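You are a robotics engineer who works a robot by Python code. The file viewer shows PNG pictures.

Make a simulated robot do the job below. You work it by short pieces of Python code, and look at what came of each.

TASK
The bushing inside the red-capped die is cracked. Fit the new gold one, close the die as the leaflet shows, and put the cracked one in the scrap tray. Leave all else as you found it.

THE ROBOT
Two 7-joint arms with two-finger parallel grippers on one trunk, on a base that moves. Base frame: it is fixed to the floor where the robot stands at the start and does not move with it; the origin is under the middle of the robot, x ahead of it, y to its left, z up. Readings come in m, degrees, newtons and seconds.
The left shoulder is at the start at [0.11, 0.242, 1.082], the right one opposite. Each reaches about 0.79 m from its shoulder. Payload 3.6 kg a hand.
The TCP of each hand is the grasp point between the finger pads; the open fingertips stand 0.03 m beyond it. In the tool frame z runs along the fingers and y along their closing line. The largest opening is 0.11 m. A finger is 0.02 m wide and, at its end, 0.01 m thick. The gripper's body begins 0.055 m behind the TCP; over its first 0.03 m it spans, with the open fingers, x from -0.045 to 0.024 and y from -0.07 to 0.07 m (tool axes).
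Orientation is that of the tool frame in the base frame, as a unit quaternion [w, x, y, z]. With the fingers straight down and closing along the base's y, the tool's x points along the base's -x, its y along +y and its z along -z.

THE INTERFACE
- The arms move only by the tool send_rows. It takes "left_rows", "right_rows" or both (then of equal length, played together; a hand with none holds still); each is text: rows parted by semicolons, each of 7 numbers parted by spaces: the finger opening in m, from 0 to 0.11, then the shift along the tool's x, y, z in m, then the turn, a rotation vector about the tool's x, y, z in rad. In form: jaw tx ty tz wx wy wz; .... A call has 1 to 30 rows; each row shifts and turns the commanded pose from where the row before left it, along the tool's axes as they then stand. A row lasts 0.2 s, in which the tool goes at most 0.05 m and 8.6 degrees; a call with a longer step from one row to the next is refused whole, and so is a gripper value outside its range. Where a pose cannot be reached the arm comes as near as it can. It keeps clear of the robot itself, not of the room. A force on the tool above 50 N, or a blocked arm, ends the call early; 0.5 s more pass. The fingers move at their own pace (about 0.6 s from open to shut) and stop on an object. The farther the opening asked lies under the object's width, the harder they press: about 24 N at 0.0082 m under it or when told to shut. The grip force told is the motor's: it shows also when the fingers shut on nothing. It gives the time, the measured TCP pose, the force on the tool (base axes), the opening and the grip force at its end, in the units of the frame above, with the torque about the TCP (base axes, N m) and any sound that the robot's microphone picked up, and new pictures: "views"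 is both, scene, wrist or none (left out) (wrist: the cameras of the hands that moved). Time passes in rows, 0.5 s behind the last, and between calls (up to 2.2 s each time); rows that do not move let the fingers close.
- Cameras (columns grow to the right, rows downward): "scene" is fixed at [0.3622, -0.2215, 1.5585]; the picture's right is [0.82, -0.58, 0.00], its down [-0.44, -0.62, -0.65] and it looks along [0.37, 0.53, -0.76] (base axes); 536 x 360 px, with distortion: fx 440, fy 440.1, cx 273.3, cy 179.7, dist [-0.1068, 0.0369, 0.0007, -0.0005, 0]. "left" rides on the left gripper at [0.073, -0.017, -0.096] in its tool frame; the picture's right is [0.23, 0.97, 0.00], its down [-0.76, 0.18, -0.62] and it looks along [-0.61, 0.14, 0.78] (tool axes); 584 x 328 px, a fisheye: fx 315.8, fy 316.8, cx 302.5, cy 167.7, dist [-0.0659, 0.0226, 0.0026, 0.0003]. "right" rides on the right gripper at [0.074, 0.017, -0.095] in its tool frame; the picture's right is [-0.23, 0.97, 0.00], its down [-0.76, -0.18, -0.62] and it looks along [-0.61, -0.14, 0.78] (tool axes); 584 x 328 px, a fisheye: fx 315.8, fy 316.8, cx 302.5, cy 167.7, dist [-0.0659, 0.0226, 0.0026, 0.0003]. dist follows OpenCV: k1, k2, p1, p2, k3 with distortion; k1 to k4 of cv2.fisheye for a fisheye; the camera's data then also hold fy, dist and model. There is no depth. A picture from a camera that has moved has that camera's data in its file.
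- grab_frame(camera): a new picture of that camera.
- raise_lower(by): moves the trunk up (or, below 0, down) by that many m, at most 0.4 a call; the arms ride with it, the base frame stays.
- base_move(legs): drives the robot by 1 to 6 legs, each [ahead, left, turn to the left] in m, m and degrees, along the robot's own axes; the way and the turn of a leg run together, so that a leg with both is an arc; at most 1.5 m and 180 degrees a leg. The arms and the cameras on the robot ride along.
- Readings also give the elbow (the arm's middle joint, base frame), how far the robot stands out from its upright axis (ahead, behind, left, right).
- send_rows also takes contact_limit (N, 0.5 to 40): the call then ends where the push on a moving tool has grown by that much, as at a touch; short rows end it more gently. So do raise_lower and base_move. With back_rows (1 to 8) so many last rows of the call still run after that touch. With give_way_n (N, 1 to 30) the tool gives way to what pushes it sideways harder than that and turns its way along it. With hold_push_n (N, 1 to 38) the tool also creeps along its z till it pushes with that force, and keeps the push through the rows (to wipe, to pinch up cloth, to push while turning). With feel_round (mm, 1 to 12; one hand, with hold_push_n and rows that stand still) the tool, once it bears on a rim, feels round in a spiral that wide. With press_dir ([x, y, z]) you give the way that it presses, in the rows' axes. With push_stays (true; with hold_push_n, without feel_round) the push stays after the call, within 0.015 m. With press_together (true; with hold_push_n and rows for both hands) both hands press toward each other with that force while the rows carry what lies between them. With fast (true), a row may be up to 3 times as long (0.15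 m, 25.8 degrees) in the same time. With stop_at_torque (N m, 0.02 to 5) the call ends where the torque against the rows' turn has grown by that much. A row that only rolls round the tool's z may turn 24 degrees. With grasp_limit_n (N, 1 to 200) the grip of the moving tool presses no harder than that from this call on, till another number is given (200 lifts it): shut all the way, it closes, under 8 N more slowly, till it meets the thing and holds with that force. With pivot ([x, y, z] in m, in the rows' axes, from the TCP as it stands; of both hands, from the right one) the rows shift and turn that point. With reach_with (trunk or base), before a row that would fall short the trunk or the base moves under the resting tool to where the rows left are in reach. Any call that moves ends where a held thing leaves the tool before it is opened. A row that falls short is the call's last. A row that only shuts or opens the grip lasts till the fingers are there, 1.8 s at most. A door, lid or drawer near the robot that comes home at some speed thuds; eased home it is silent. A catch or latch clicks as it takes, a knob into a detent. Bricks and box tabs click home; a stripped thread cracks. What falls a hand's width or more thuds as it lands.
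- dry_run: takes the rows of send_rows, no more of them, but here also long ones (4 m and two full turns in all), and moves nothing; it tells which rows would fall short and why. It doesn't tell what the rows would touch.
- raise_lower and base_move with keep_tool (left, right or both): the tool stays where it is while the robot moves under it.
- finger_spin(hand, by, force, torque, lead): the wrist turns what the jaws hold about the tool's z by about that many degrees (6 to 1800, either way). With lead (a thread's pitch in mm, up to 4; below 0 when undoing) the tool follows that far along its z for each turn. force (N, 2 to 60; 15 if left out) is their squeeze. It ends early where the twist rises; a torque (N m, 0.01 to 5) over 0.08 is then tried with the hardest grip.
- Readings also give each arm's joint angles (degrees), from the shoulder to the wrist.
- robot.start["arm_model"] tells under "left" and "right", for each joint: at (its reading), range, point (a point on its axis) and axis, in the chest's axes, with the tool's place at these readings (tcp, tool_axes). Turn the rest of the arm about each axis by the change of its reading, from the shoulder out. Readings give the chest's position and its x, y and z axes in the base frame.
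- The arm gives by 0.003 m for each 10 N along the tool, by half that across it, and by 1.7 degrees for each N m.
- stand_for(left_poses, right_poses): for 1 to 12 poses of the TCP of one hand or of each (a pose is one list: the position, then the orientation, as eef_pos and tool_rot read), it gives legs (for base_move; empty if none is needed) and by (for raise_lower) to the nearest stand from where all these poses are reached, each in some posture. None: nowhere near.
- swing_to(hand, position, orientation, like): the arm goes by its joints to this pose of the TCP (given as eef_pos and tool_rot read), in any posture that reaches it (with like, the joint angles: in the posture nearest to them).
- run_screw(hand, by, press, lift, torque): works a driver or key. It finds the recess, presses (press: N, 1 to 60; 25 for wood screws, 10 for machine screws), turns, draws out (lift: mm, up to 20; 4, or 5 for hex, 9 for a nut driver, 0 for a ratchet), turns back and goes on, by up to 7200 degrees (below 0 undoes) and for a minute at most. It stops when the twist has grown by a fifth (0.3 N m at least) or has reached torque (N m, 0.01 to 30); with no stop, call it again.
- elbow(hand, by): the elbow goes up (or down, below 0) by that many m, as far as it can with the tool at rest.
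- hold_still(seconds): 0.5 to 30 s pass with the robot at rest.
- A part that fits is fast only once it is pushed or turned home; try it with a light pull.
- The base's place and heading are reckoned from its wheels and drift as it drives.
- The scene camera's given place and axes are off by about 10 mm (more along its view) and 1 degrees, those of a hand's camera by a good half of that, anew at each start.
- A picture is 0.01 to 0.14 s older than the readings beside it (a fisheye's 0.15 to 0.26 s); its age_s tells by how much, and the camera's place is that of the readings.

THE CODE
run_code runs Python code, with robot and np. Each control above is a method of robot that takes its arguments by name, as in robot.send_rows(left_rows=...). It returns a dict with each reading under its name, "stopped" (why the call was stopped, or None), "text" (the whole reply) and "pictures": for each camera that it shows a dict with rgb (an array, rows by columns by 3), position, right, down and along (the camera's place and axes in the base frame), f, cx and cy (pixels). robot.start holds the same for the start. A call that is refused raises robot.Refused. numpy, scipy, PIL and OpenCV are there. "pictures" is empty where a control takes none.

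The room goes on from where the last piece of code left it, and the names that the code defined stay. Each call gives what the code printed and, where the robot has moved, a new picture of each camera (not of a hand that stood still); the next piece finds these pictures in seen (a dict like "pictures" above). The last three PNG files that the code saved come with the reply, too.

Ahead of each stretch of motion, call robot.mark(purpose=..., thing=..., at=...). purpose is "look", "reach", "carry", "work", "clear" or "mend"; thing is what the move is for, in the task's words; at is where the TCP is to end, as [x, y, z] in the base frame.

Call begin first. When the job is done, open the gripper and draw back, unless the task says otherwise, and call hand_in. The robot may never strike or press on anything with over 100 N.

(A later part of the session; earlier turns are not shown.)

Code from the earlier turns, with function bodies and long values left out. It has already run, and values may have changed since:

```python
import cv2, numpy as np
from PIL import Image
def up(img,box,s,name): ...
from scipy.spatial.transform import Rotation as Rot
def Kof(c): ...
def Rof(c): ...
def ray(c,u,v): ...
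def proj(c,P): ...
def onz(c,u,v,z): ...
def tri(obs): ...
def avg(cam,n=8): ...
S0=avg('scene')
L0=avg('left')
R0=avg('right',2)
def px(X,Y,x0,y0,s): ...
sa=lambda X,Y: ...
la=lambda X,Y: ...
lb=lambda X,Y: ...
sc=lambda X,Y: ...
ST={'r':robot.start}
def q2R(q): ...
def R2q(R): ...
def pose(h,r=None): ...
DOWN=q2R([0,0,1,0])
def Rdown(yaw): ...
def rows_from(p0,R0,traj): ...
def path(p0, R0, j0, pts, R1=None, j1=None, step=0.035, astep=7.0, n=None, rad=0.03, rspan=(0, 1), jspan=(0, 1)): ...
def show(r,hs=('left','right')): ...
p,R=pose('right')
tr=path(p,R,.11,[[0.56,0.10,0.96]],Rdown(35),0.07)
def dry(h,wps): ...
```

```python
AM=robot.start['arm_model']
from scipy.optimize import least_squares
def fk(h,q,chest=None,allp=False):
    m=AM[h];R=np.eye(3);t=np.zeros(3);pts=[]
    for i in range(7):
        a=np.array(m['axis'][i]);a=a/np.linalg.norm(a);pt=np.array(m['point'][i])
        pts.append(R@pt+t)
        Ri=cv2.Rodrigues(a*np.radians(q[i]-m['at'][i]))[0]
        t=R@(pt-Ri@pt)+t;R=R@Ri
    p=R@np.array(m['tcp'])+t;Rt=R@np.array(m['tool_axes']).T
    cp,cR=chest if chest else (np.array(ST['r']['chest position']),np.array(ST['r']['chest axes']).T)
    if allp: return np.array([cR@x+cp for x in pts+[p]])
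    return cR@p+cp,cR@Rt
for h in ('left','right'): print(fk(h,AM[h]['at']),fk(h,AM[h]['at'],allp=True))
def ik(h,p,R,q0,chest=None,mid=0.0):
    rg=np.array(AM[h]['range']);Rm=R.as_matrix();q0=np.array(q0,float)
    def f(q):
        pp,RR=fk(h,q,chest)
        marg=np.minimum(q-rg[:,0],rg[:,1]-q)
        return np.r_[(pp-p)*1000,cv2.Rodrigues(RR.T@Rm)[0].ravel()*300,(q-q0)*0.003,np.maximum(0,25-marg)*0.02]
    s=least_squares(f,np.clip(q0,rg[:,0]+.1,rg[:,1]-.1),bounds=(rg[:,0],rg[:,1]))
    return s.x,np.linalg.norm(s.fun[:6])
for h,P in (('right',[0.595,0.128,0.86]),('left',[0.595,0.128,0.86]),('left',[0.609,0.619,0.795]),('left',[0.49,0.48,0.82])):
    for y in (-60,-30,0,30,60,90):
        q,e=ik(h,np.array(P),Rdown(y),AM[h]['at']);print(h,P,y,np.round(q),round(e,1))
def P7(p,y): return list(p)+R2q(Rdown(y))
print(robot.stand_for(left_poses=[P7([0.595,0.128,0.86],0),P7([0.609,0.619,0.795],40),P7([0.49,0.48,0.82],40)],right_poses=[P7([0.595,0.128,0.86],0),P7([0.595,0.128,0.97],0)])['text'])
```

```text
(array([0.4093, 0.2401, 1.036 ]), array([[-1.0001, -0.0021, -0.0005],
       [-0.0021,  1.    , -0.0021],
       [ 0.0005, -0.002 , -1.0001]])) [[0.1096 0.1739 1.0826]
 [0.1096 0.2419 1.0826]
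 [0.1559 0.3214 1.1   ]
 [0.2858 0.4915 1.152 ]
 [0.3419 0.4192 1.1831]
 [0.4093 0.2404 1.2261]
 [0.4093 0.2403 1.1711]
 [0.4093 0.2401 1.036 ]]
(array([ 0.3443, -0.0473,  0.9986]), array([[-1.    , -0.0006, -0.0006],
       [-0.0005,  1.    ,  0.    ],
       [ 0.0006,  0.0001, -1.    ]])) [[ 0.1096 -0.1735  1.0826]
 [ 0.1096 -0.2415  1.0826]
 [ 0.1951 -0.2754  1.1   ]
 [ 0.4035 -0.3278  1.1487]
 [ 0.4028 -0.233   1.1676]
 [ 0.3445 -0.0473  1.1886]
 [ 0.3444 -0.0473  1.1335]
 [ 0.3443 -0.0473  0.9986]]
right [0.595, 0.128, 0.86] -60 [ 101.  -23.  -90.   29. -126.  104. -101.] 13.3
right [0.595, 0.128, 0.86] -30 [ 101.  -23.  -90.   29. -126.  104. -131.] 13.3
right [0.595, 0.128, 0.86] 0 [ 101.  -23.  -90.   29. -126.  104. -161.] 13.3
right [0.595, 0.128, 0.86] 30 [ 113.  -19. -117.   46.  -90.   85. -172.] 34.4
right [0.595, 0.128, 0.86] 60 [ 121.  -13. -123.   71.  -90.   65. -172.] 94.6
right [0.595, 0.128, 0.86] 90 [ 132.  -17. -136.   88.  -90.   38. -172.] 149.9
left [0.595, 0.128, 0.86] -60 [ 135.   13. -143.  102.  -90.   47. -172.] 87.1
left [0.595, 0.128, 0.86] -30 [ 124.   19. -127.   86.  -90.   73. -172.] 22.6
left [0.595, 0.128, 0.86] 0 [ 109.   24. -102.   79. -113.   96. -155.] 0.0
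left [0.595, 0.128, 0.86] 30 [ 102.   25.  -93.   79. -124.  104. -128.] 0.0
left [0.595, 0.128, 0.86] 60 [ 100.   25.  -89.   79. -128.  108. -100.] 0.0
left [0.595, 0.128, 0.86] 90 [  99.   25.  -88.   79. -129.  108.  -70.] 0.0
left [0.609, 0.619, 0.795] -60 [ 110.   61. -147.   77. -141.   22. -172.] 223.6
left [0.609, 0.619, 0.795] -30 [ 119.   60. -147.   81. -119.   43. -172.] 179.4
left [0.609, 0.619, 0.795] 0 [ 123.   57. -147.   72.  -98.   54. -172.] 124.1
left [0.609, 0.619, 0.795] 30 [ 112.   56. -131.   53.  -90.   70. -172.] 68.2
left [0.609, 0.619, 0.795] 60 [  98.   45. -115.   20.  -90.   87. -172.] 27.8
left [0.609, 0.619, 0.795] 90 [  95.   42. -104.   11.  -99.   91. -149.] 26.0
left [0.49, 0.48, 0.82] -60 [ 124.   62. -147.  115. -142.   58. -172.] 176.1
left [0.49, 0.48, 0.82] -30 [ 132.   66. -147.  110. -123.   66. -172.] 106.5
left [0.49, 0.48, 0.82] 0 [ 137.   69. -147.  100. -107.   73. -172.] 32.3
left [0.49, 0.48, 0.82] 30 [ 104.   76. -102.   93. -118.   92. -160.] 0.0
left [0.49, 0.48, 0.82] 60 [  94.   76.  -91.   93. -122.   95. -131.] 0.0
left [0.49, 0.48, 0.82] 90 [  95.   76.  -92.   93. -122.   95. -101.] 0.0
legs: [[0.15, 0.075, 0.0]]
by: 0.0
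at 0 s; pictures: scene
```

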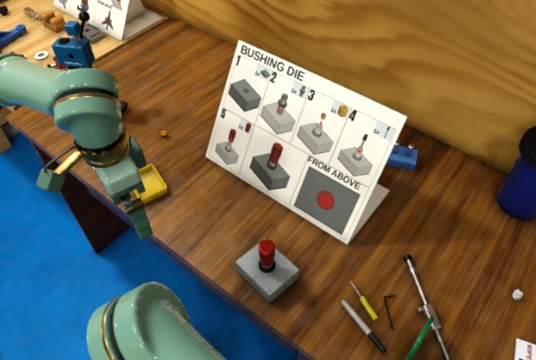

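```python
for n,(u,v) in dict(drawer=(221,13),leg=(479,14)).items(): print(n,onz(L0,u,v,0))
for n,(u,v) in dict(drawer=(331,39),d2=(234,90)).items(): print(n,onz(R0,u,v,0))
print('leg scene',onz(S0,98,253,0))
for u,v in ((100,95),(200,80),(300,71),(400,70),(500,75),(570,85)): print('edge',onz(L0,u,v,.765))
cp0=np.array(robot.start['chest position']);cR0=np.array(robot.start['chest axes']).T
def chest_at(bx,by,hd):
    Rz=Rot.from_euler('z',hd,degrees=True).as_matrix(); return (Rz@cp0+[bx,by,0],Rz@cR0)
for st in ((0.10,0.10,0),(0.12,0.12,15),(0.10,0.14,10),(0.13,0.08,15)):
    ch=chest_at(*st);print('stand',st)
    for h,P,ys in (('right',[0.595,0.128,0.86],(-15,0,15)),('right',[0.595,0.128,0.97],(0,)),('right',[0.6,-0.03,0.83],(0,)),('left',[0.595,0.128,0.87],(15,45)),('left',[0.609,0.619,0.795],(45,70)),('left',[0.49,0.48,0.82],(45,70))):
        for y in ys:
            q,e=ik(h,np.array(P),Rdown(y),AM[h]['at'],ch);print('  ',h,P,y,np.round(q),round(e,1),fk(h,q,ch,True)[3])
```

```text
drawer [ 0.5851 -0.026   0.    ]
leg [0.3001 0.925  0.    ]
drawer [0.5766 0.0019 0.    ]
d2 [ 0.6884 -0.3972  0.    ]
leg scene [0.3051 0.9483 0.    ]
edge [ 0.5557 -0.0391  0.765 ]
edge [0.5105 0.1257 0.765 ]
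edge [0.4738 0.2502 0.765 ]
edge [0.4383 0.3721 0.765 ]
edge [0.3913 0.5237 0.765 ]
edge [0.3447 0.6842 0.765 ]
stand (0.1, 0.1, 0)
   right [0.595, 0.128, 0.86] -15 [ 105.    7.  -96.   88. -121.  101. -115.] 0.0 [ 0.5229 -0.1505  1.0812]
   right [0.595, 0.128, 0.86] 0 [ 105.    7.  -97.   88. -120.  100. -130.] 0.0 [ 0.5229 -0.1502  1.0836]
   right [0.595, 0.128, 0.86] 15 [ 108.    7. -100.   88. -116.   97. -143.] 0.0 [ 0.5227 -0.1487  1.0943]
   right [0.595, 0.128, 0.97] 0 [ 118.    7.  -93.   87. -112.  109. -136.] 0.0 [ 0.5146 -0.1499  1.1541]
   right [0.6, -0.03, 0.83] 0 [  97.   34.  -92.  105. -130.  104. -141.] 0.0 [ 0.4813 -0.2928  1.0441]
   left [0.595, 0.128, 0.87] 15 [ 108.   17.  -98.   97. -118.   99. -115.] 0.0 [0.5164 0.404  1.0968]
   left [0.595, 0.128, 0.87] 45 [ 104.   17.  -93.   97. -124.  105.  -88.] 0.0 [0.5163 0.4059 1.078 ]
   left [0.609, 0.619, 0.795] 45 [  92.   72.  -92.   81. -118.   91. -153.] 0.0 [0.3286 0.6305 1.0557]
   left [0.609, 0.619, 0.795] 70 [  92.   72.  -92.   81. -118.   91. -129.] 0.0 [0.3285 0.6305 1.0554]
   left [0.49, 0.48, 0.82] 45 [  87.   85.  -87.  127. -129.   95. -121.] 0.0 [0.2631 0.6502 1.0674]
   left [0.49, 0.48, 0.82] 70 [  84.   85.  -84.  127. -129.   96.  -96.] 0.0 [0.2628 0.6502 1.0662]
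stand (0.12, 0.12, 15)
   right [0.595, 0.128, 0.86] -15 [  99.   34.  -90.  114. -130.  108. -105.] 0.0 [ 0.5912 -0.1613  1.0564]
   right [0.595, 0.128, 0.86] 0 [  99.   34.  -90.  114. -130.  108. -120.] 0.0 [ 0.5913 -0.1613  1.0577]
   right [0.595, 0.128, 0.86] 15 [ 100.   34.  -91.  114. -129.  108. -134.] 0.0 [ 0.5914 -0.1612  1.0594]
   right [0.595, 0.128, 0.97] 0 [ 114.   34.  -87.  113. -118.  117. -124.] 0.0 [ 0.589  -0.1598  1.13  ]
   right [0.6, -0.03, 0.83] 0 [  94.   64.  -91.  127. -131.  102. -134.] 0.0 [ 0.511  -0.3034  1.0529]
   left [0.595, 0.128, 0.87] 15 [ 108.   -8.  -98.   79. -116.   99. -124.] 0.0 [0.4763 0.3895 1.0955]
   left [0.595, 0.128, 0.87] 45 [ 108.   -8.  -98.   79. -115.   99.  -94.] 0.0 [0.4762 0.3893 1.0967]
   left [0.609, 0.619, 0.795] 45 [  95.   48.  -93.   74. -122.   94. -152.] 0.0 [0.3267 0.6464 1.0428]
   left [0.609, 0.619, 0.795] 70 [  93.   48.  -89.   74. -125.   96. -128.] 0.0 [0.3254 0.646  1.0358]
   left [0.49, 0.48, 0.82] 45 [  94.   58.  -92.  121. -131.  100. -118.] 0.0 [0.2768 0.672  1.048 ]
   left [0.49, 0.48, 0.82] 70 [  91.   58.  -88.  121. -133.  103.  -95.] 0.0 [0.2749 0.6715 1.0387]
stand (0.1, 0.14, 10)
   right [0.595, 0.128, 0.86] -15 [ 100.   30.  -90.  107. -129.  108. -112.] 0.0 [ 0.5522 -0.1581  1.0592]
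   right [0.595, 0.128, 0.86] 0 [ 101.   30.  -91.  107. -128.  106. -126.] 0.0 [ 0.5525 -0.158   1.063 ]
   right [0.595, 0.128, 0.86] 15 [ 103.   30.  -94.  107. -126.  104. -140.] 0.0 [ 0.553  -0.1576  1.0712]
   right [0.595, 0.128, 0.97] 0 [ 115.   30.  -89.  106. -117.  115. -132.] 0.0 [ 0.5487 -0.1567  1.1358]
   right [0.6, -0.03, 0.83] 0 [  93.   58.  -88.  118. -132.  104. -142.] 0.0 [ 0.4774 -0.291   1.0448]
   left [0.595, 0.128, 0.87] 15 [ 105.   -6.  -95.   77. -120.  103. -125.] 0.0 [0.4792 0.3921 1.0838]
   left [0.595, 0.128, 0.87] 45 [ 106.   -6.  -97.   77. -118.  101.  -94.] 0.0 [0.4791 0.3915 1.0895]
   left [0.609, 0.619, 0.795] 45 [  95.   53.  -93.   77. -121.   93. -148.] 0.0 [0.3294 0.6621 1.046 ]
   left [0.609, 0.619, 0.795] 70 [  94.   53.  -91.   77. -122.   94. -124.] 0.0 [0.3287 0.662  1.0428]
   left [0.49, 0.48, 0.82] 45 [  92.   62.  -89.  122. -132.  102. -116.] 0.0 [0.2873 0.6836 1.0443]
   left [0.49, 0.48, 0.82] 70 [  89.   62.  -87.  122. -134.  103.  -92.] 0.0 [0.2862 0.6833 1.039 ]
stand (0.13, 0.08, 15)
   right [0.595, 0.128, 0.86] -15 [ 100.   27.  -90.  110. -130.  108. -101.] 0.0 [ 0.6087 -0.161   1.0573]
   right [0.595, 0.128, 0.86] 0 [ 101.   27.  -92.  110. -128.  107. -115.] 0.0 [ 0.609  -0.1608  1.0617]
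   right [0.595, 0.128, 0.86] 15 [ 102.   27.  -93.  110. -127.  105. -130.] 0.0 [ 0.6093 -0.1606  1.0668]
   right [0.595, 0.128, 0.97] 0 [ 115.   27.  -87.  109. -117.  115. -120.] 0.0 [ 0.6054 -0.1601  1.1347]
   right [0.6, -0.03, 0.83] 0 [  94.   57.  -90.  127. -133.  104. -128.] 0.0 [ 0.5461 -0.3132  1.0454]
   left [0.595, 0.128, 0.87] 15 [ 109.   -1.  -99.   88. -115.   98. -122.] 0.0 [0.4822 0.3913 1.1007]
   left [0.595, 0.128, 0.87] 45 [ 108.   -0.  -97.   88. -117.   99.  -93.] 0.0 [0.4823 0.3922 1.0951]
   left [0.609, 0.619, 0.795] 45 [  97.   50.  -96.   70. -118.   92. -158.] 0.0 [0.3269 0.6131 1.0495]
   left [0.609, 0.619, 0.795] 70 [  94.   51.  -92.   70. -121.   94. -134.] 0.0 [0.3255 0.613  1.0431]
   left [0.49, 0.48, 0.82] 45 [  93.   65.  -90.  120. -131.  100. -125.] 0.0 [0.2541 0.6429 1.0494]
   left [0.49, 0.48, 0.82] 70 [  90.   65.  -87.  120. -132.  102. -101.] 0.0 [0.2531 0.6426 1.0442]
at 0 s; pictures: none, as the robot has not moved
```

```python
robot.mark(purpose='reach',thing='red cap of the die',at=[0.445,0.053,0.9985])
r=robot.base_move(legs=[[0.10,0.10,0]]);ST['r']=r;show(r);print(r['robot x, y, heading'],r['chest position'],r['chest axes'])
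S1=avg('scene');L1=avg('left');R1=avg('right')
up(R1['rgb'],(0,0,584,328),2,'a.png');up(L1['rgb'],(0,0,584,328),2,'b.png')
```

```text
stopped: None t 2.0
left [0.5106 0.3415 1.0353] yaw 0.23 z [ 0.    -0.002 -1.   ] F [0.7, -0.5, 0.1] M [0.02, 0.0, 0.02] w 0.1099 g 0.1
right [0.4458 0.0529 0.9958] yaw 0.11 z [-0.002 -0.    -1.   ] F [-0.1, -0.1, 0.5] M [0.0, -0.02, -0.02] w 0.1098 g 0.1
[0.1006, 0.1001, 0.2] [0.1899, 0.1015, 1.0862] [[0.9678, 0.0009, -0.2515], [-0.0008, 1.0, 0.0004], [0.2515, -0.0002, 0.9678]]
at 2 s; pictures: scene, right, left, a.png, b.png
```

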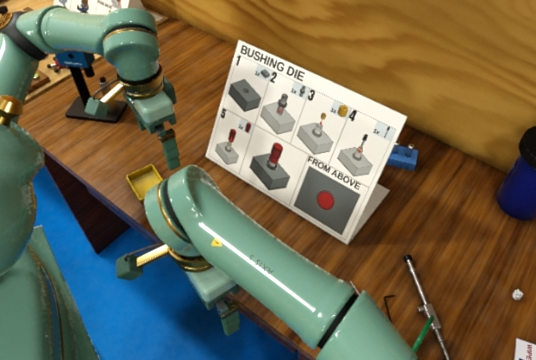

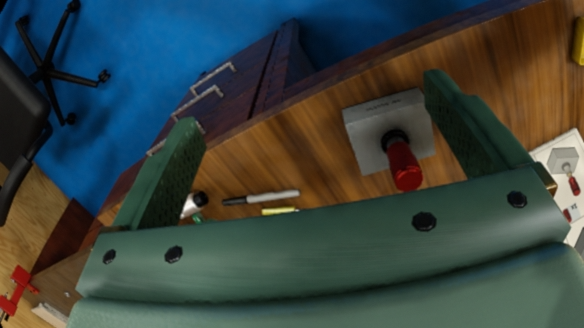

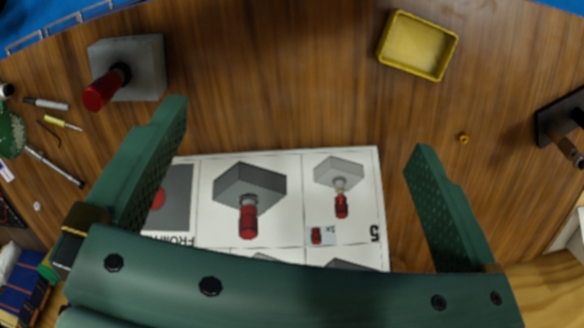

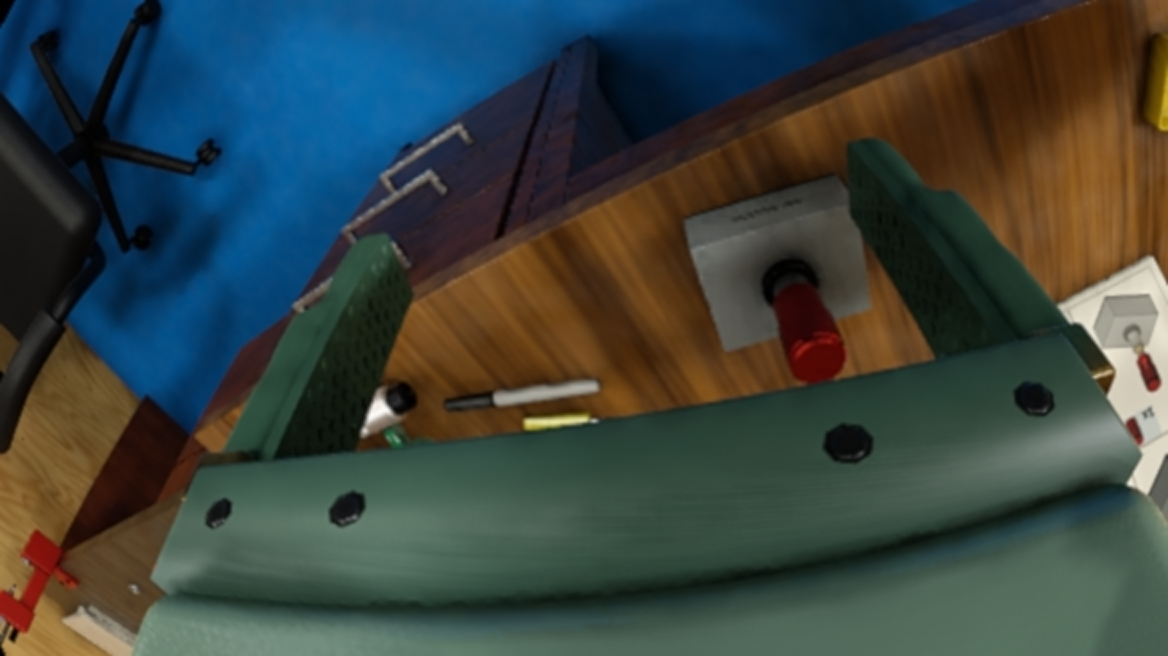

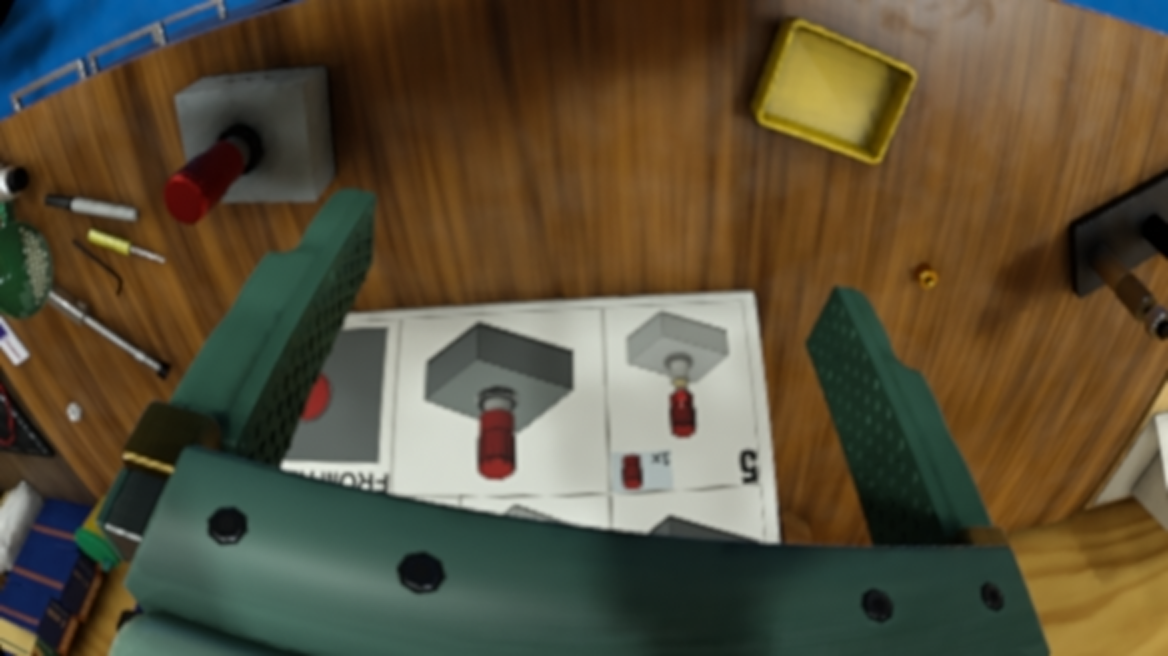

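```python
def panel(items,name,cols=2):
    ims=[]
    for img,box,s,*g in items:
        x0,y0,x1,y1=box;c=img[y0:y1,x0:x1].astype(np.float32)
        if g: c=255*(np.clip(c,0,255)/255)**g[0]
        ims.append(np.clip(cv2.resize(c,None,fx=s,fy=s,interpolation=cv2.INTER_CUBIC),0,255).astype(np.uint8))
    H=max(i.shape[0] for i in ims);W=max(i.shape[1] for i in ims);rows=(len(ims)+cols-1)//cols
    o=np.zeros((H*rows,W*cols,3),np.uint8)
    for k,i in enumerate(ims): o[(k//cols)*H:(k//cols)*H+i.shape[0],(k%cols)*W:(k%cols)*W+i.shape[1]]=i
    Image.fromarray(o).save(name)
panel([(R1['rgb'],(150,105,220,185),10,.7),(R1['rgb'],(410,60,480,140),10,.7)],'a.png')
panel([(L1['rgb'],(130,85,200,165),10,.7),(L1['rgb'],(395,135,465,215),10,.7)],'b.png')
panel([(R1['rgb'],(335,80,445,200),7,.7),(L1['rgb'],(75,20,185,140),7,.7)],'c.png')
def tool_cam(c,h,r):
    p,R=pose(h,r); return R.inv().apply(c['position']-p),R.as_matrix().T@Rof(c)
for h,c in (('right',R1),('left',L1)):
    print(h,tool_cam(c,h,r))
    p,R=pose(h,r)
    for x in (.01,-.01):
        for y in (-.055,.055): print(x,y,proj(c,p+R.apply([x,y,.03])))
    print('tcp',proj(c,p))
```

```text
right (array([ 0.0735,  0.0193, -0.0966]), array([[-0.2273, -0.7618, -0.6067],
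       [ 0.9738, -0.1773, -0.1423],
       [ 0.0008, -0.6231,  0.7821]]))
0.01 -0.055 [[186.4061 132.8019]]
0.01 0.055 [[411.1942  86.1331]]
-0.01 -0.055 [[201.6982 163.708 ]]
-0.01 0.055 [[413.2727 123.0675]]
tcp [[297.2068 165.6877]]
left (array([ 0.0736, -0.0179, -0.0977]), array([[ 0.2263, -0.7635, -0.6048],
       [ 0.9741,  0.1762,  0.1421],
       [-0.0019, -0.6213,  0.7836]]))
0.01 -0.055 [[191.4286  85.8207]]
0.01 0.055 [[415.3337 131.7064]]
-0.01 -0.055 [[189.5231 122.5335]]
-0.01 0.055 [[400.3094 162.6731]]
tcp [[304.0306 164.2537]]
at 2 s; pictures: a.png, b.png, c.png
```

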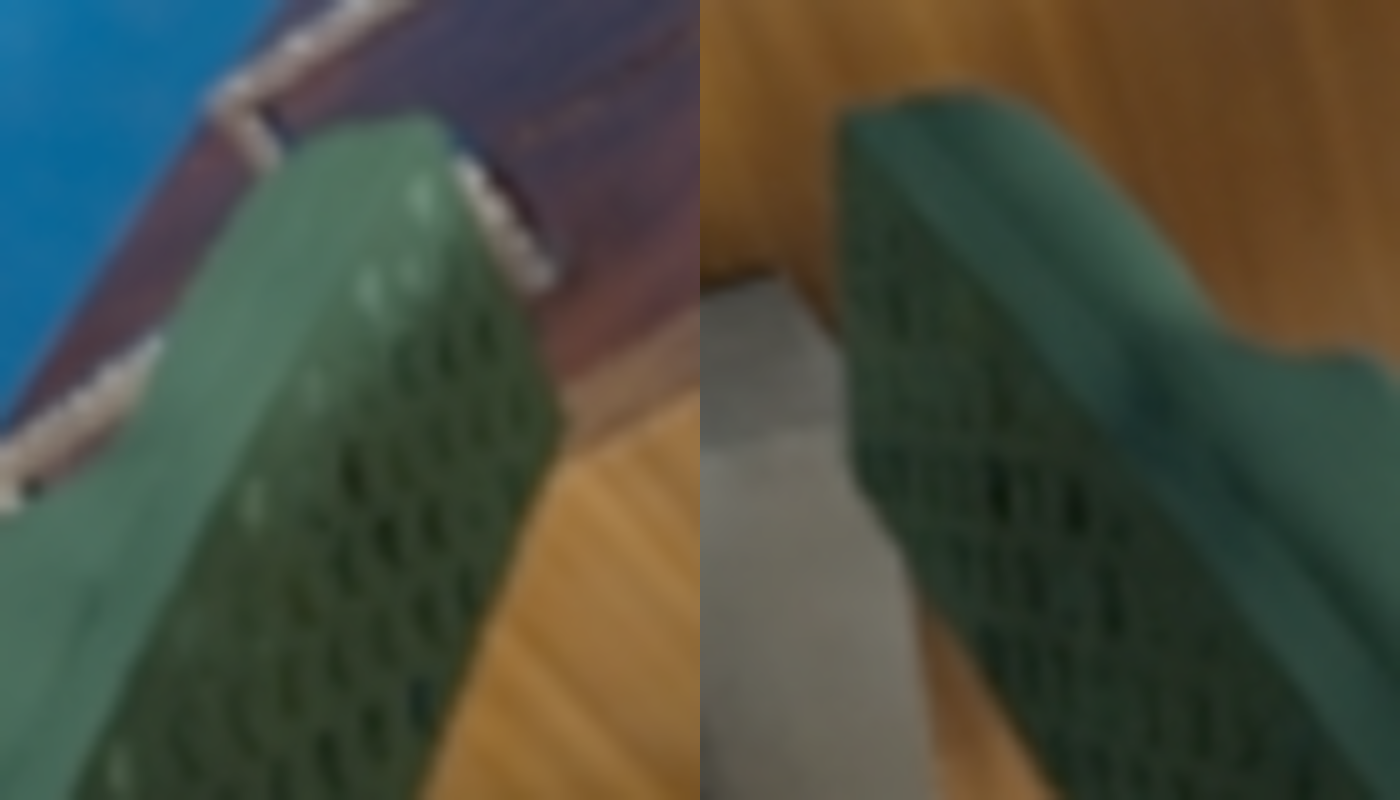

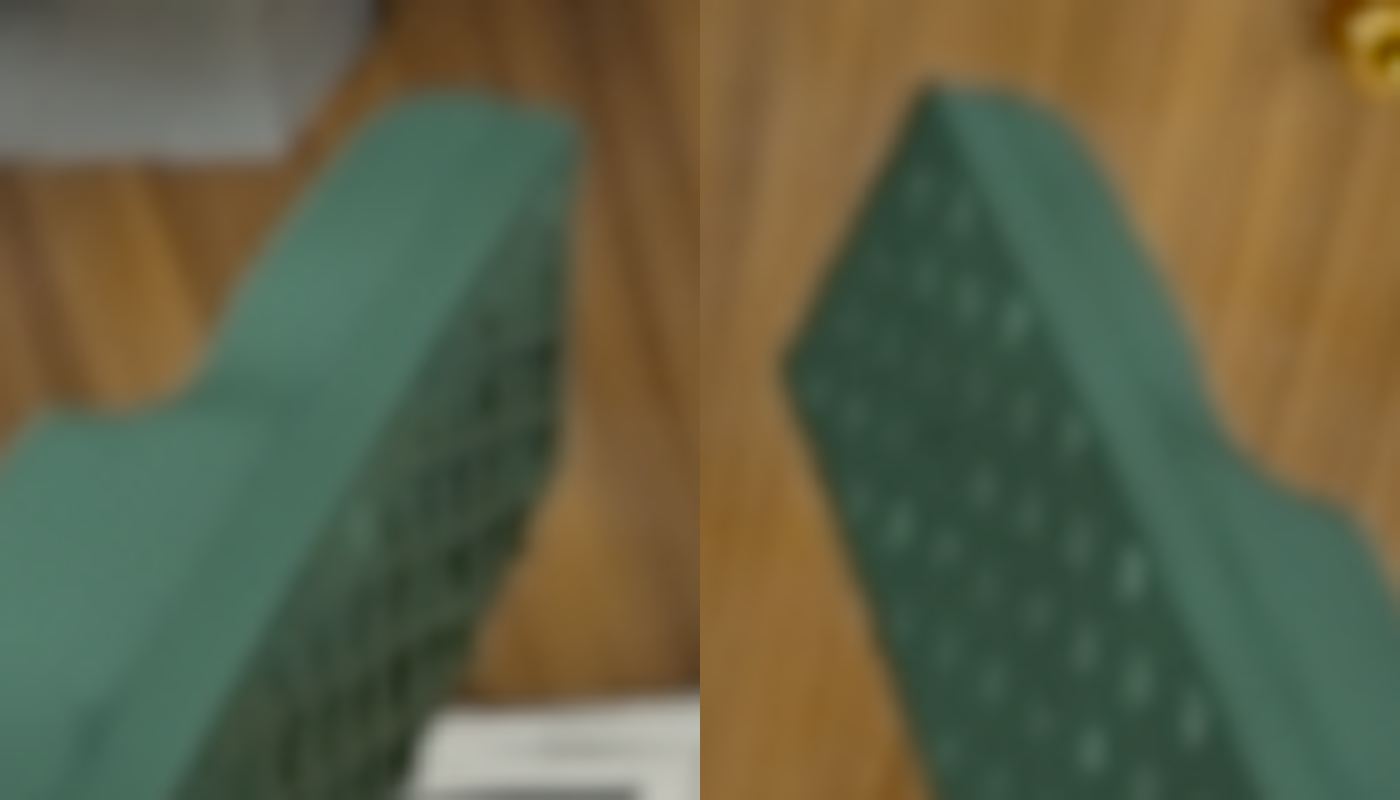

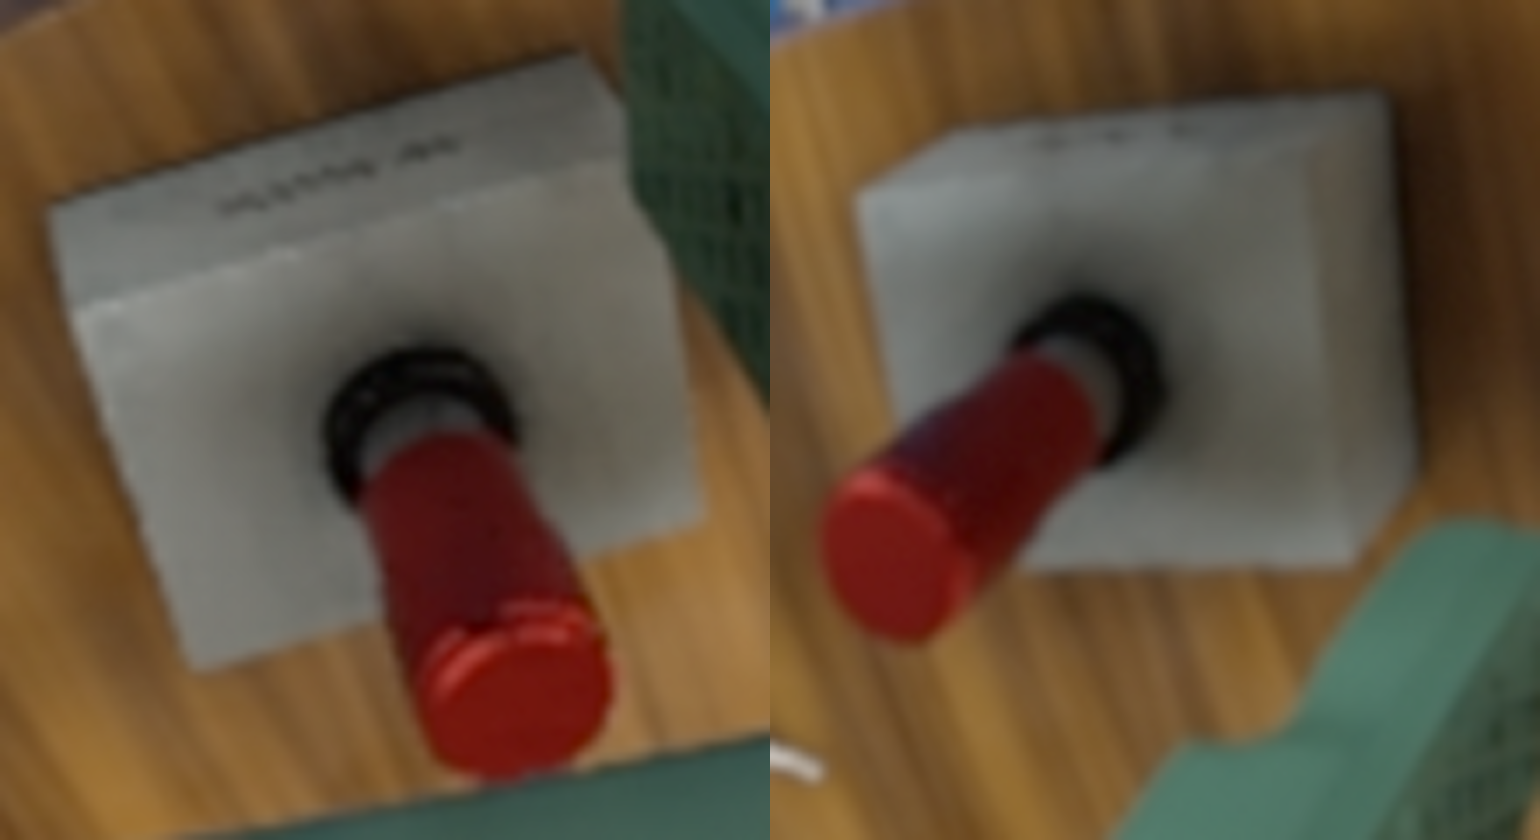

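```python
g=robot.grab_frame(camera='right');print(g.keys());print(g['text'])
print(tool_cam(robot.start['pictures']['right'],'right',robot.start),tool_cam(robot.start['pictures']['left'],'left',robot.start))
print(R1['position'],g['pictures']['right']['position'],seen['right']['position'],L1['position'],seen['left']['position'])
panel([(R1['rgb'],(98,245,122,269),12,.6),(R1['rgb'],(162,242,186,266),12,.6),(R1['rgb'],(412,210,436,234),12,.6),(R1['rgb'],(505,187,529,211),12,.6),
(L1['rgb'],(102,250,126,274),12,.6),(L1['rgb'],(198,274,222,298),12,.6),(L1['rgb'],(426,290,450,314),12,.6),(L1['rgb'],(484,286,508,310),12,.6)],'a.png',4)
```

```text
dict_keys(['stopped', 'text', 'taken', 'pictures'])
taken
(array([ 0.0742,  0.018 , -0.0943]), array([[-0.2271, -0.761 , -0.6077],
       [ 0.9739, -0.1769, -0.1424],
       [ 0.0008, -0.6242,  0.7813]])) (array([ 0.0733, -0.018 , -0.0967]), array([[ 0.2272, -0.7629, -0.6053],
       [ 0.9738,  0.1785,  0.1407],
       [ 0.0007, -0.6214,  0.7835]]))
[0.3725 0.0721 1.0925] [0.3725 0.0721 1.0925] [0.3725 0.0721 1.0925] [0.4371 0.3235 1.133 ] [0.4371 0.3235 1.133 ]
at 2 s; pictures: a.png
```

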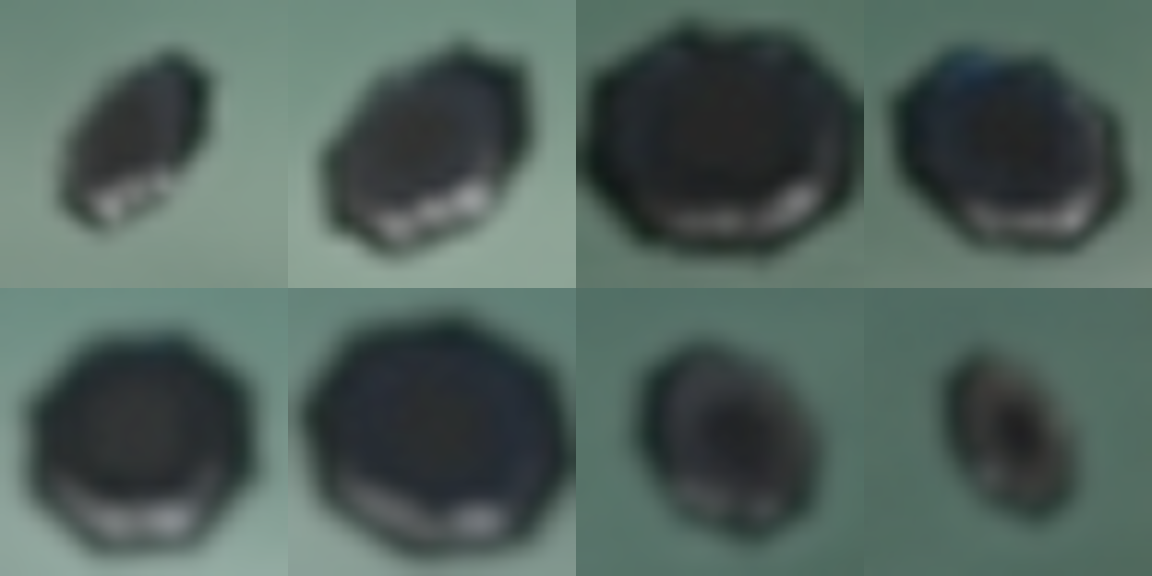

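```python
INTR={k:R1[k] for k in ('f','fy','cx','cy','dist','model')}
def mkcam(pos,Rm): 
    d=dict(INTR);d.update(position=np.array(pos),right=Rm[:,0],down=Rm[:,1],along=Rm[:,2]);return d
def fproj(Q):
    r=np.hypot(Q[:,0],Q[:,1]); th=np.arctan2(r,Q[:,2]); k=INTR['dist']
    s=th*(1+k[0]*th**2+k[1]*th**4+k[2]*th**6+k[3]*th**8)/np.maximum(r,1e-12)
    return np.stack([INTR['f']*Q[:,0]*s+INTR['cx'],INTR['fy']*Q[:,1]*s+INTR['cy']],1)
def orth(M): u,s,vt=np.linalg.svd(M); return u@vt
HE0={'right':(np.array([0.074,0.018,-0.0952]),orth(np.array([[-0.2272,-0.7614,-0.6072],[0.9738,-0.1771,-0.1423],[0.0008,-0.6236,0.7817]]))),
     'left':(np.array([0.0733,-0.0175,-0.0967]),orth(np.array([[0.2268,-0.7632,-0.605],[0.974,0.1773,0.1414],[-0.0006,-0.6213,0.7835]])))}
def rv(v): return cv2.Rodrigues(np.array(v,float))[0]
fing={'right':[(193.55,116.55),(206.05,147.55),(423.35,70.75),(424.55,106.55)],'left':[(187.75,96.35),(185.35,131.55),(417.35,142.35),(402.55,171.35)]}
scr={'right':[(108.8,256.4),(172.96,254.04),(423.7,221.2),(516.7,199.2)],'left':[(113.2,262.4),(210.04,286.04),(438.2,302.2),(495.7,297.6)]}
rp=lambda X,Y:px(X,Y,335,80,7);lp=lambda X,Y:px(X,Y,75,20,7)
blkobs={'right':[((-1,-1,0),rp(48,208)),((-1,1,0),rp(578,52)),((-1,-1,1),rp(75,315)),((1,-1,1),rp(195,675)),((1,1,1),rp(705,520)),('cap',rp(520,700))],
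 'left':[((-1,-1,1),lp(87,195)),((-1,-1,0),lp(190,130)),((-1,1,0),lp(618,90)),((-1,1,1),lp(538,158)),((1,1,1),lp(578,565)),((1,1,0),lp(650,475)),('cap',lp(120,565))]}
TP={'right':(np.array([0.4456,0.0534,0.9975]),Rdown(0.1)),'left':(np.array([0.5103,0.3411,1.0355]),Rdown(0.1))}
def unpack(x):
    he={h:(HE0[h][0]+x[6*i:6*i+3],HE0[h][1]@rv(x[6*i+3:6*i+6])) for i,h in enumerate(('right','left'))}
    return he,x[12:20],x[20:26],x[26:28]
def res(x):
    he,b,s,fg=unpack(x);o=[]
    for i,h in enumerate(('right','left')):
        t,Rm=he[h];o+=list(x[6*i:6*i+3]/.004)+list(x[6*i+3:6*i+6]/np.radians(.5))
        F=np.array([[fg[0],-.055,fg[1]],[-fg[0],-.055,fg[1]],[fg[0],.055,fg[1]],[-fg[0],.055,fg[1]]])
        o+=list(((fproj((F-t)@Rm)-fing[h])/.6).ravel())
        Sx=np.array([[s[0],-s[1],s[2]],[s[3],-s[4],s[5]],[s[3],s[4],s[5]],[s[0],s[1],s[2]]])
        o+=list(((fproj((Sx-t)@Rm)-scr[h])/.7).ravel())
        p,R=TP[h]
        for k,uv in blkobs[h]:
            L=np.array([0,0,b[7]]) if k=='cap' else np.array(k)*b[4:7]
            W=rv([0,0,b[3]])@L+b[:3]
            o+=list((fproj(((R.inv().apply(W-p)-t)@Rm)[None])[0]-uv)/.6)
    o+=[(fg[0]-.01)/.001,(fg[1]-.03)/.001]
    return np.array(o)
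x0=np.r_[np.zeros(12),.595,.128,.77,.14,.04,.048,.035,.105,.024,.05,-.05,.024,.03,-.05,.01,.03]
sol=least_squares(res,x0,x_scale=1e-3);he,b,s,fg=unpack(sol.x)
print(sol.x[:3]*1e3,np.degrees(sol.x[3:6]),sol.x[6:9]*1e3,np.degrees(sol.x[9:12]));print(b,np.degrees(b[3]),s,fg);print(np.round(sol.fun,1))
print(np.sqrt(np.diag(np.linalg.inv(sol.jac.T@sol.jac))))
HE=he
```

```text
[-8.0525 -5.0998 -2.4871] [ 0.0421  0.0107 -0.4033] [ 2.383  -2.6392  5.8018] [-0.4195  0.7114  0.2193]
[0.5995 0.1269 0.7508 0.1397 0.0398 0.0501 0.0386 0.1114] 8.0041950782871 [ 0.0223  0.0453 -0.0627  0.0223  0.0249 -0.0627] [0.0094 0.0298]
[-2.  -1.3 -0.6  0.1  0.  -0.8 -1.2 -0.   1.3 -0.3 -0.2  0.1  0.3  0.   0.1  0.3  0.   0.3 -0.2  0.  -0.1 -0.4  0.4 -0.6  0.2 -0.3 -0.4  0.5 -0.5 -0.7 -0.3
  0.4  0.5  0.7  0.6 -0.7  1.5 -0.8  1.4  0.4 -0.7  0.2  0.9 -0.2 -0.   0.1 -0.2  0.  -0.1  0.1 -0.1 -0.2  0.2 -0.1 -0.   0.2  0.   0.4  0.1  0.6  0.3  0.7
 -0.8 -1.1  0.2  0.2  0.1  0.3  0.4 -1.  -0.6 -0.2]
[0.0007 0.0004 0.001  0.0047 0.0031 0.0017 0.0006 0.0006 0.001  0.0046 0.0037 0.0018 0.0017 0.0005 0.0028 0.0047 0.0004 0.0004 0.001  0.0013 0.0009 0.0007
 0.0011 0.001  0.0005 0.0011 0.0001 0.0009]
at 2 s; pictures: none, as the robot has not moved
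```

```python
CMD={h:[TP[h][0].copy(),Rdown(0.1),0.11] for h in TP}
LOG=[]
def send(trs,**kw):
    args={}
    for h,tr in trs.items(): args[h+'_rows']=rows_from(CMD[h][0],CMD[h][1],tr)
    r=robot.send_rows(**args,**kw);ST['r']=r
    for h,tr in trs.items():
        CMD[h]=[np.array(tr[-1][0],float),tr[-1][1],tr[-1][2]]
        LOG.append((h,CMD[h][0].copy(),CMD[h][1],pose(h,r),r['stopped']))
    show(r,tuple(trs))
    for h in trs: print('  meas-cmd mm',h,(pose(h,r)[0]-CMD[h][0])*1e3,'rot',np.degrees((pose(h,r)[1]*CMD[h][1].inv()).as_rotvec()),'q',r[h+'_joint angles'],'chest',r['chest position'])
    return r
def plan(h,pts,R1=None,j1=None,**kw): return path(CMD[h][0],CMD[h][1],CMD[h][2],pts,R1,j1,**kw)
def chk(h,tr): return robot.dry_run(**{h+'_rows':rows_from(CMD[h][0],CMD[h][1],tr)})['text']
V={}
def snap(name,h,n=6):
    c=avg(h,n);c['h']=h;c['cmd']=(CMD[h][0].copy(),CMD[h][1]);c['meas']=pose(h);c['w']=ST['r'][h+'_gripper_width'];V[name]=c;return c
for nm,c,h in (('R1',R1,'right'),('L1',L1,'left')):
    c['h']=h;c['cmd']=(CMD[h][0].copy(),CMD[h][1]);c['meas']=pose(h);c['w']=.11;V[nm]=c
tr=plan('right',[[0.5995,0.127,0.915]],Rdown(0),0.055)
print(len(tr),chk('right',tr))
robot.mark(purpose='reach',thing='red cap of the die',at=[0.5995,0.127,0.862])
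r=send({'right':tr})
c=snap('R2','right');snap('L2','left')
panel([(c['rgb'],(200,20,400,220),5,.7)],'a.png',1)
```

```text
8 every row is in reach
stopped: None t 4.6
right [0.5985 0.1275 0.9151] yaw 0.23 z [-0.     0.004 -1.   ] F [-0.9, -0.3, 1.1] M [0.02, 0.02, 0.0] w 0.0548 g 0.0
  | right joints allow a turn about the tool's z of: [330.0, -40.0]
  meas-cmd mm right [-1.   0.5  0.1] rot [ 0.2292 -0.      0.2292] q [109.2, 7.5, -92.0, 88.1, -119.7, 107.6, -134.0] chest [0.1907, 0.1019, 1.0886]
at 5 s; pictures: scene, right, a.png
```

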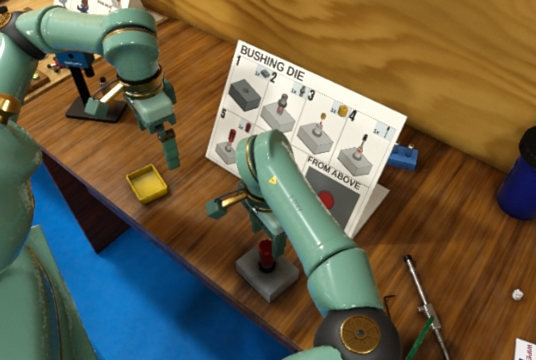

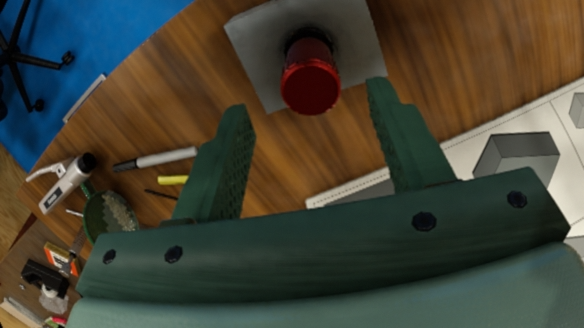

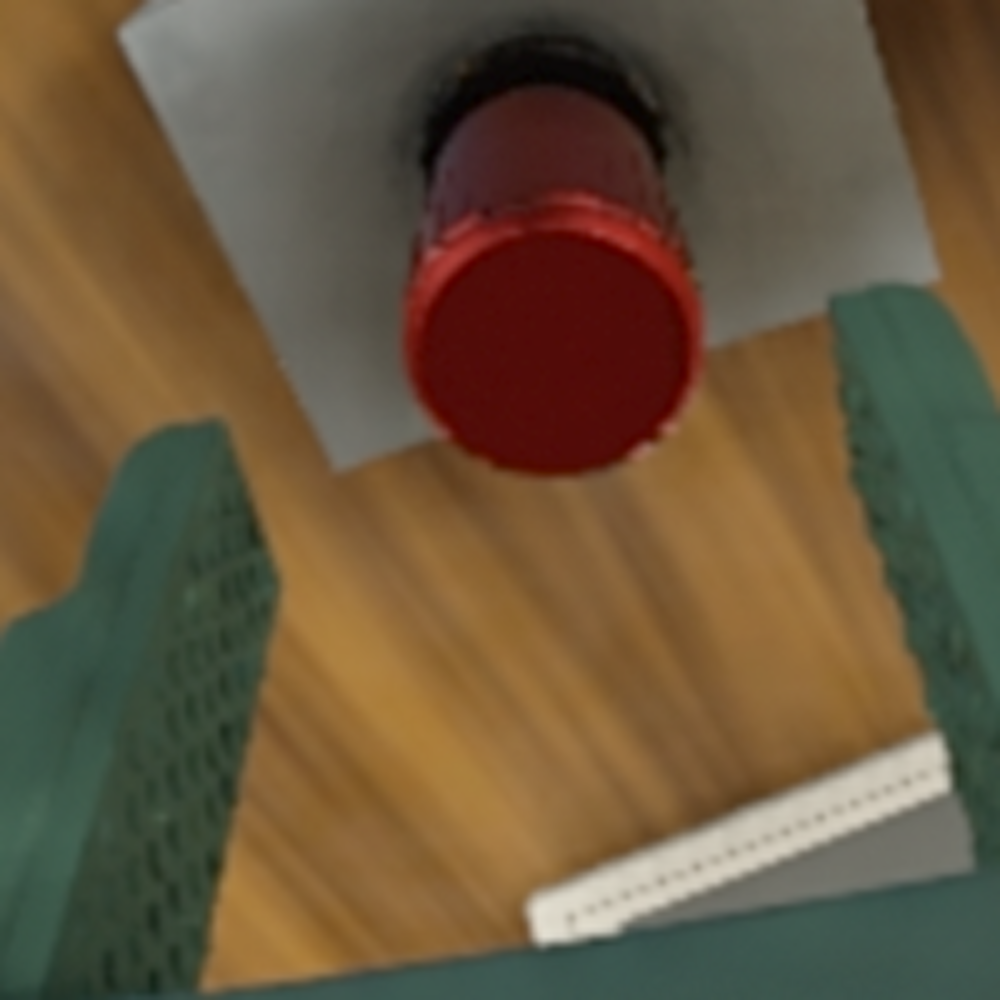

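```python
from scipy.ndimage import map_coordinates
class BA:
    def __init__(s): s.v={};s.pr={};s.terms=[]
    def add(s,n,val,sig=None):
        s.v[n]=np.atleast_1d(np.array(val,float)).copy()
        if sig is not None: s.pr[n]=(s.v[n].copy(),np.array(sig,float))
    def solve(s,free=None,loss='soft_l1'):
        names=[n for n in s.v if free is None or n in free];sz=[len(s.v[n]) for n in names];ix=np.r_[0,np.cumsum(sz)]
        def f(x):
            P=dict(s.v)
            for i,n in enumerate(names): P[n]=x[ix[i]:ix[i+1]]
            return np.concatenate([np.ravel(t(P)) for _,t in s.terms]+[(P[n]-s.pr[n][0])/s.pr[n][1] for n in names if n in s.pr])
        so=least_squares(f,np.concatenate([s.v[n] for n in names]),x_scale=1e-3,loss=loss,f_scale=2.,diff_step=None)
        sd=np.sqrt(np.abs(np.diag(np.linalg.pinv(so.jac.T@so.jac))));s.sd={}
        for i,n in enumerate(names): s.v[n]=so.x[ix[i]:ix[i+1]];s.sd[n]=sd[ix[i]:ix[i+1]]
    def rep(s,names=None,res=False):
        for n in (names or s.v): print(n,np.round(s.v[n]*1e3,2),'+-',np.round(s.sd.get(n,np.zeros(1))*1e3,2))
        if res:
            for n,t in s.terms: print('  ',n,np.round(np.ravel(t(s.v)),1) if len(np.ravel(t(s.v)))<14 else 'rms %.2f'%np.sqrt(np.mean(np.ravel(t(s.v))**2)))
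B=BA()
for h in ('right','left'): B.add('he_'+h,np.zeros(6),[.005]*3+[np.radians(.5)]*3)
B.add('off_left',np.zeros(6),[.0007]*3+[.002]*3)
B.add('fg',[.01,.03],[.0007,.0005]);B.add('scr',s)
B.add('die',[.5995,.1269,.7508,.1397]);B.add('blk',[.04,.05,.0386]);B.add('captop',[.1114])
def he_(P,h): x=P['he_'+h];return HE0[h][0]+x[:3],HE0[h][1]@rv(x[3:])
def addview(n,sp=.0005,sr=.002): B.add('dv_'+n,np.zeros(6),[sp]*3+[sr]*3)
def tool_(P,n):
    c=V[n];p,R=c['cmd'];d=P['dv_'+n]
    if c['h']=='left': d=d+P['off_left']
    return p+d[:3],rv(d[3:])@R.as_matrix()
def pt_(P,h,X): t,Rm=he_(P,h);return fproj((np.atleast_2d(X)-t)@Rm)
def pw_(P,n,W): p,R=tool_(P,n);return pt_(P,V[n]['h'],(np.atleast_2d(W)-p)@R)
def camof(n,P=None):
    P=P or B.v;p,R=tool_(P,n);t,Rm=he_(P,V[n]['h']);return mkcam(p+R@t,R@Rm)
def diept(P,k):
    L=np.array([0,0,P['captop'][0]]) if k=='cap' else np.array(k)*P['blk']
    return rv([0,0,P['die'][3]])@L+P['die'][:3]
def obs_die(n,lst,sig=.6): B.terms.append(('die '+n,lambda P:(pw_(P,n,np.array([diept(P,k) for k,_ in lst]))-np.array([u for _,u in lst]))/sig))
def obs_fing(h,w,lst,sig=.6): B.terms.append(('fing %s %.3f'%(h,w),lambda P:(pt_(P,h,np.array([[a*P['fg'][0],b*w/2,P['fg'][1]] for (a,b),_ in lst]))-np.array([u for _,u in lst]))/sig))
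def obs_scr(h):
    def f(P):
        s=P['scr'];return (pt_(P,h,np.array([[s[0],-s[1],s[2]],[s[3],-s[4],s[5]],[s[3],s[4],s[5]],[s[0],s[1],s[2]]]))-scr[h])/.7
    B.terms.append(('scr '+h,f))
for h,n in (('right','R1'),('left','L1')):
    addview(n);obs_die(n,blkobs[h]);obs_scr(h);obs_fing(h,.11,list(zip([(1,-1),(-1,-1),(1,1),(-1,1)],fing[h])))
addview('R2');q=lambda X,Y:px(X,Y,200,20,5)
obs_die('R2',[((-1,-1,1),q(118,35)),((1,-1,1),q(336,472)),((1,1,1),q(940,277)),('cap',q(555,352))],.5)
obs_fing('right',.055,[((1,-1),q(222,417)),((-1,-1),q(281,585)),((1,1),q(830,297))])
B.solve();B.rep(res=True)
c=camof('R2');z=B.v['die'][2]+B.v['captop'][0]
print('cap in tool',(diept(B.v,'cap')-tool_(B.v,'R2')[0])*1e3, 'dia',np.linalg.norm(onz(c,*q(405,335),z-.003)-onz(c,*q(705,335),z-.003)))
```

```text
he_right [-7.39 -5.45 -1.68 -5.05  4.39 -6.62] +- [0.5  0.32 0.62 3.6  2.41 1.57]
he_left [  2.88  -2.4    6.51 -11.8   10.49   2.86] +- [0.5  0.46 0.64 3.84 3.02 1.81]
off_left [-0.02  0.12 -0.05  0.18 -0.12  0.65] +- [0.64 0.67 0.66 1.85 1.89 1.94]
fg [ 9.4  29.96] +- [0.1 0.5]
scr [ 23.    44.92 -62.39  23.1   24.62 -62.45] +- [0.76 0.62 0.72 0.81 0.38 0.74]
die [600.   128.07 753.01 141.33] +- [0.91 0.52 2.14 3.82]
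blk [39.69 50.06 38.18] +- [0.3  0.35 0.94]
captop [110.96] +- [1.25]
dv_R1 [0.05 0.22 0.18 0.9  0.1  0.15] +- [0.47 0.47 0.49 1.89 1.83 1.85]
dv_L1 [-0.01  0.06 -0.03  0.18 -0.12  0.65] +- [0.48 0.49 0.49 1.85 1.89 1.94]
dv_R2 [-0.04 -0.29 -0.15 -0.17 -0.76 -0.25] +- [0.47 0.44 0.49 1.8  1.95 1.92]
   die R1 [ 0.3 -0.5  0.5 -0.3 -0.2  0.6 -0.6 -1.  -0.3  0.   1.   1.3]
   scr right [-0.1  0.4  0.1  0.4 -0.  -0.  -0.1 -0.4]
   fing right 0.110 [-2.2 -0.2  0.4 -0.4 -0.2  0.   0.1  0.1]
   die L1 rms 0.49
   scr left [ 0.  -0.2  0.1 -0.3  0.2  0.  -0.1  0.3]
   fing left 0.110 [-1.2  0.1  0.6 -0.1  0.3  0.2 -0.1  0.2]
   die R2 [ 0.2  0.3  0.1 -0.  -0.2  0.8 -0.4 -0.7]
   fing right 0.055 [ 1.1  0.1  1.3 -0.2 -1.1  0.1]
cap in tool [  0.5383   1.3585 -50.8708] dia 0.03129001564094682
at 5 s; pictures: none, as the robot has not moved
```

```python
tr=plan('right',[[0.6000,0.1283,0.867]],Rdown(0),0.042,step=0.016)
pe,Re,_=tr[-1]
tr+=[(pe,Re,0.042),(pe,Re,0.020),(pe,Re,0.020),(pe,Re,0.020)]
robot.mark(purpose='reach',thing='red cap of the die',at=list(pe))
r=send({'right':tr})
c=snap('R3','right');l=snap('L3','left')
panel([(c['rgb'],(220,40,400,220),4,.7),(l['rgb'],(60,10,180,130),6,.7)],'a.png',2)
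```

```text
stopped: None t 6.7
right [0.6006 0.1297 0.8674] yaw 0.23 z [-0.002 -0.002 -1.   ] F [0.3, 1.2, 0.0] M [-0.01, -0.01, 0.01] w 0.0299 g 24.0
  | right joints allow a turn about the tool's z of: [320.0, -40.0]
  meas-cmd mm right [0.6 1.4 0.4] rot [-0.1146  0.1146  0.2292] q [104.4, 7.0, -94.7, 87.3, -121.9, 103.0, -131.9] chest [0.1907, 0.102, 1.0886]
at 7 s; pictures: scene, right, a.png
```

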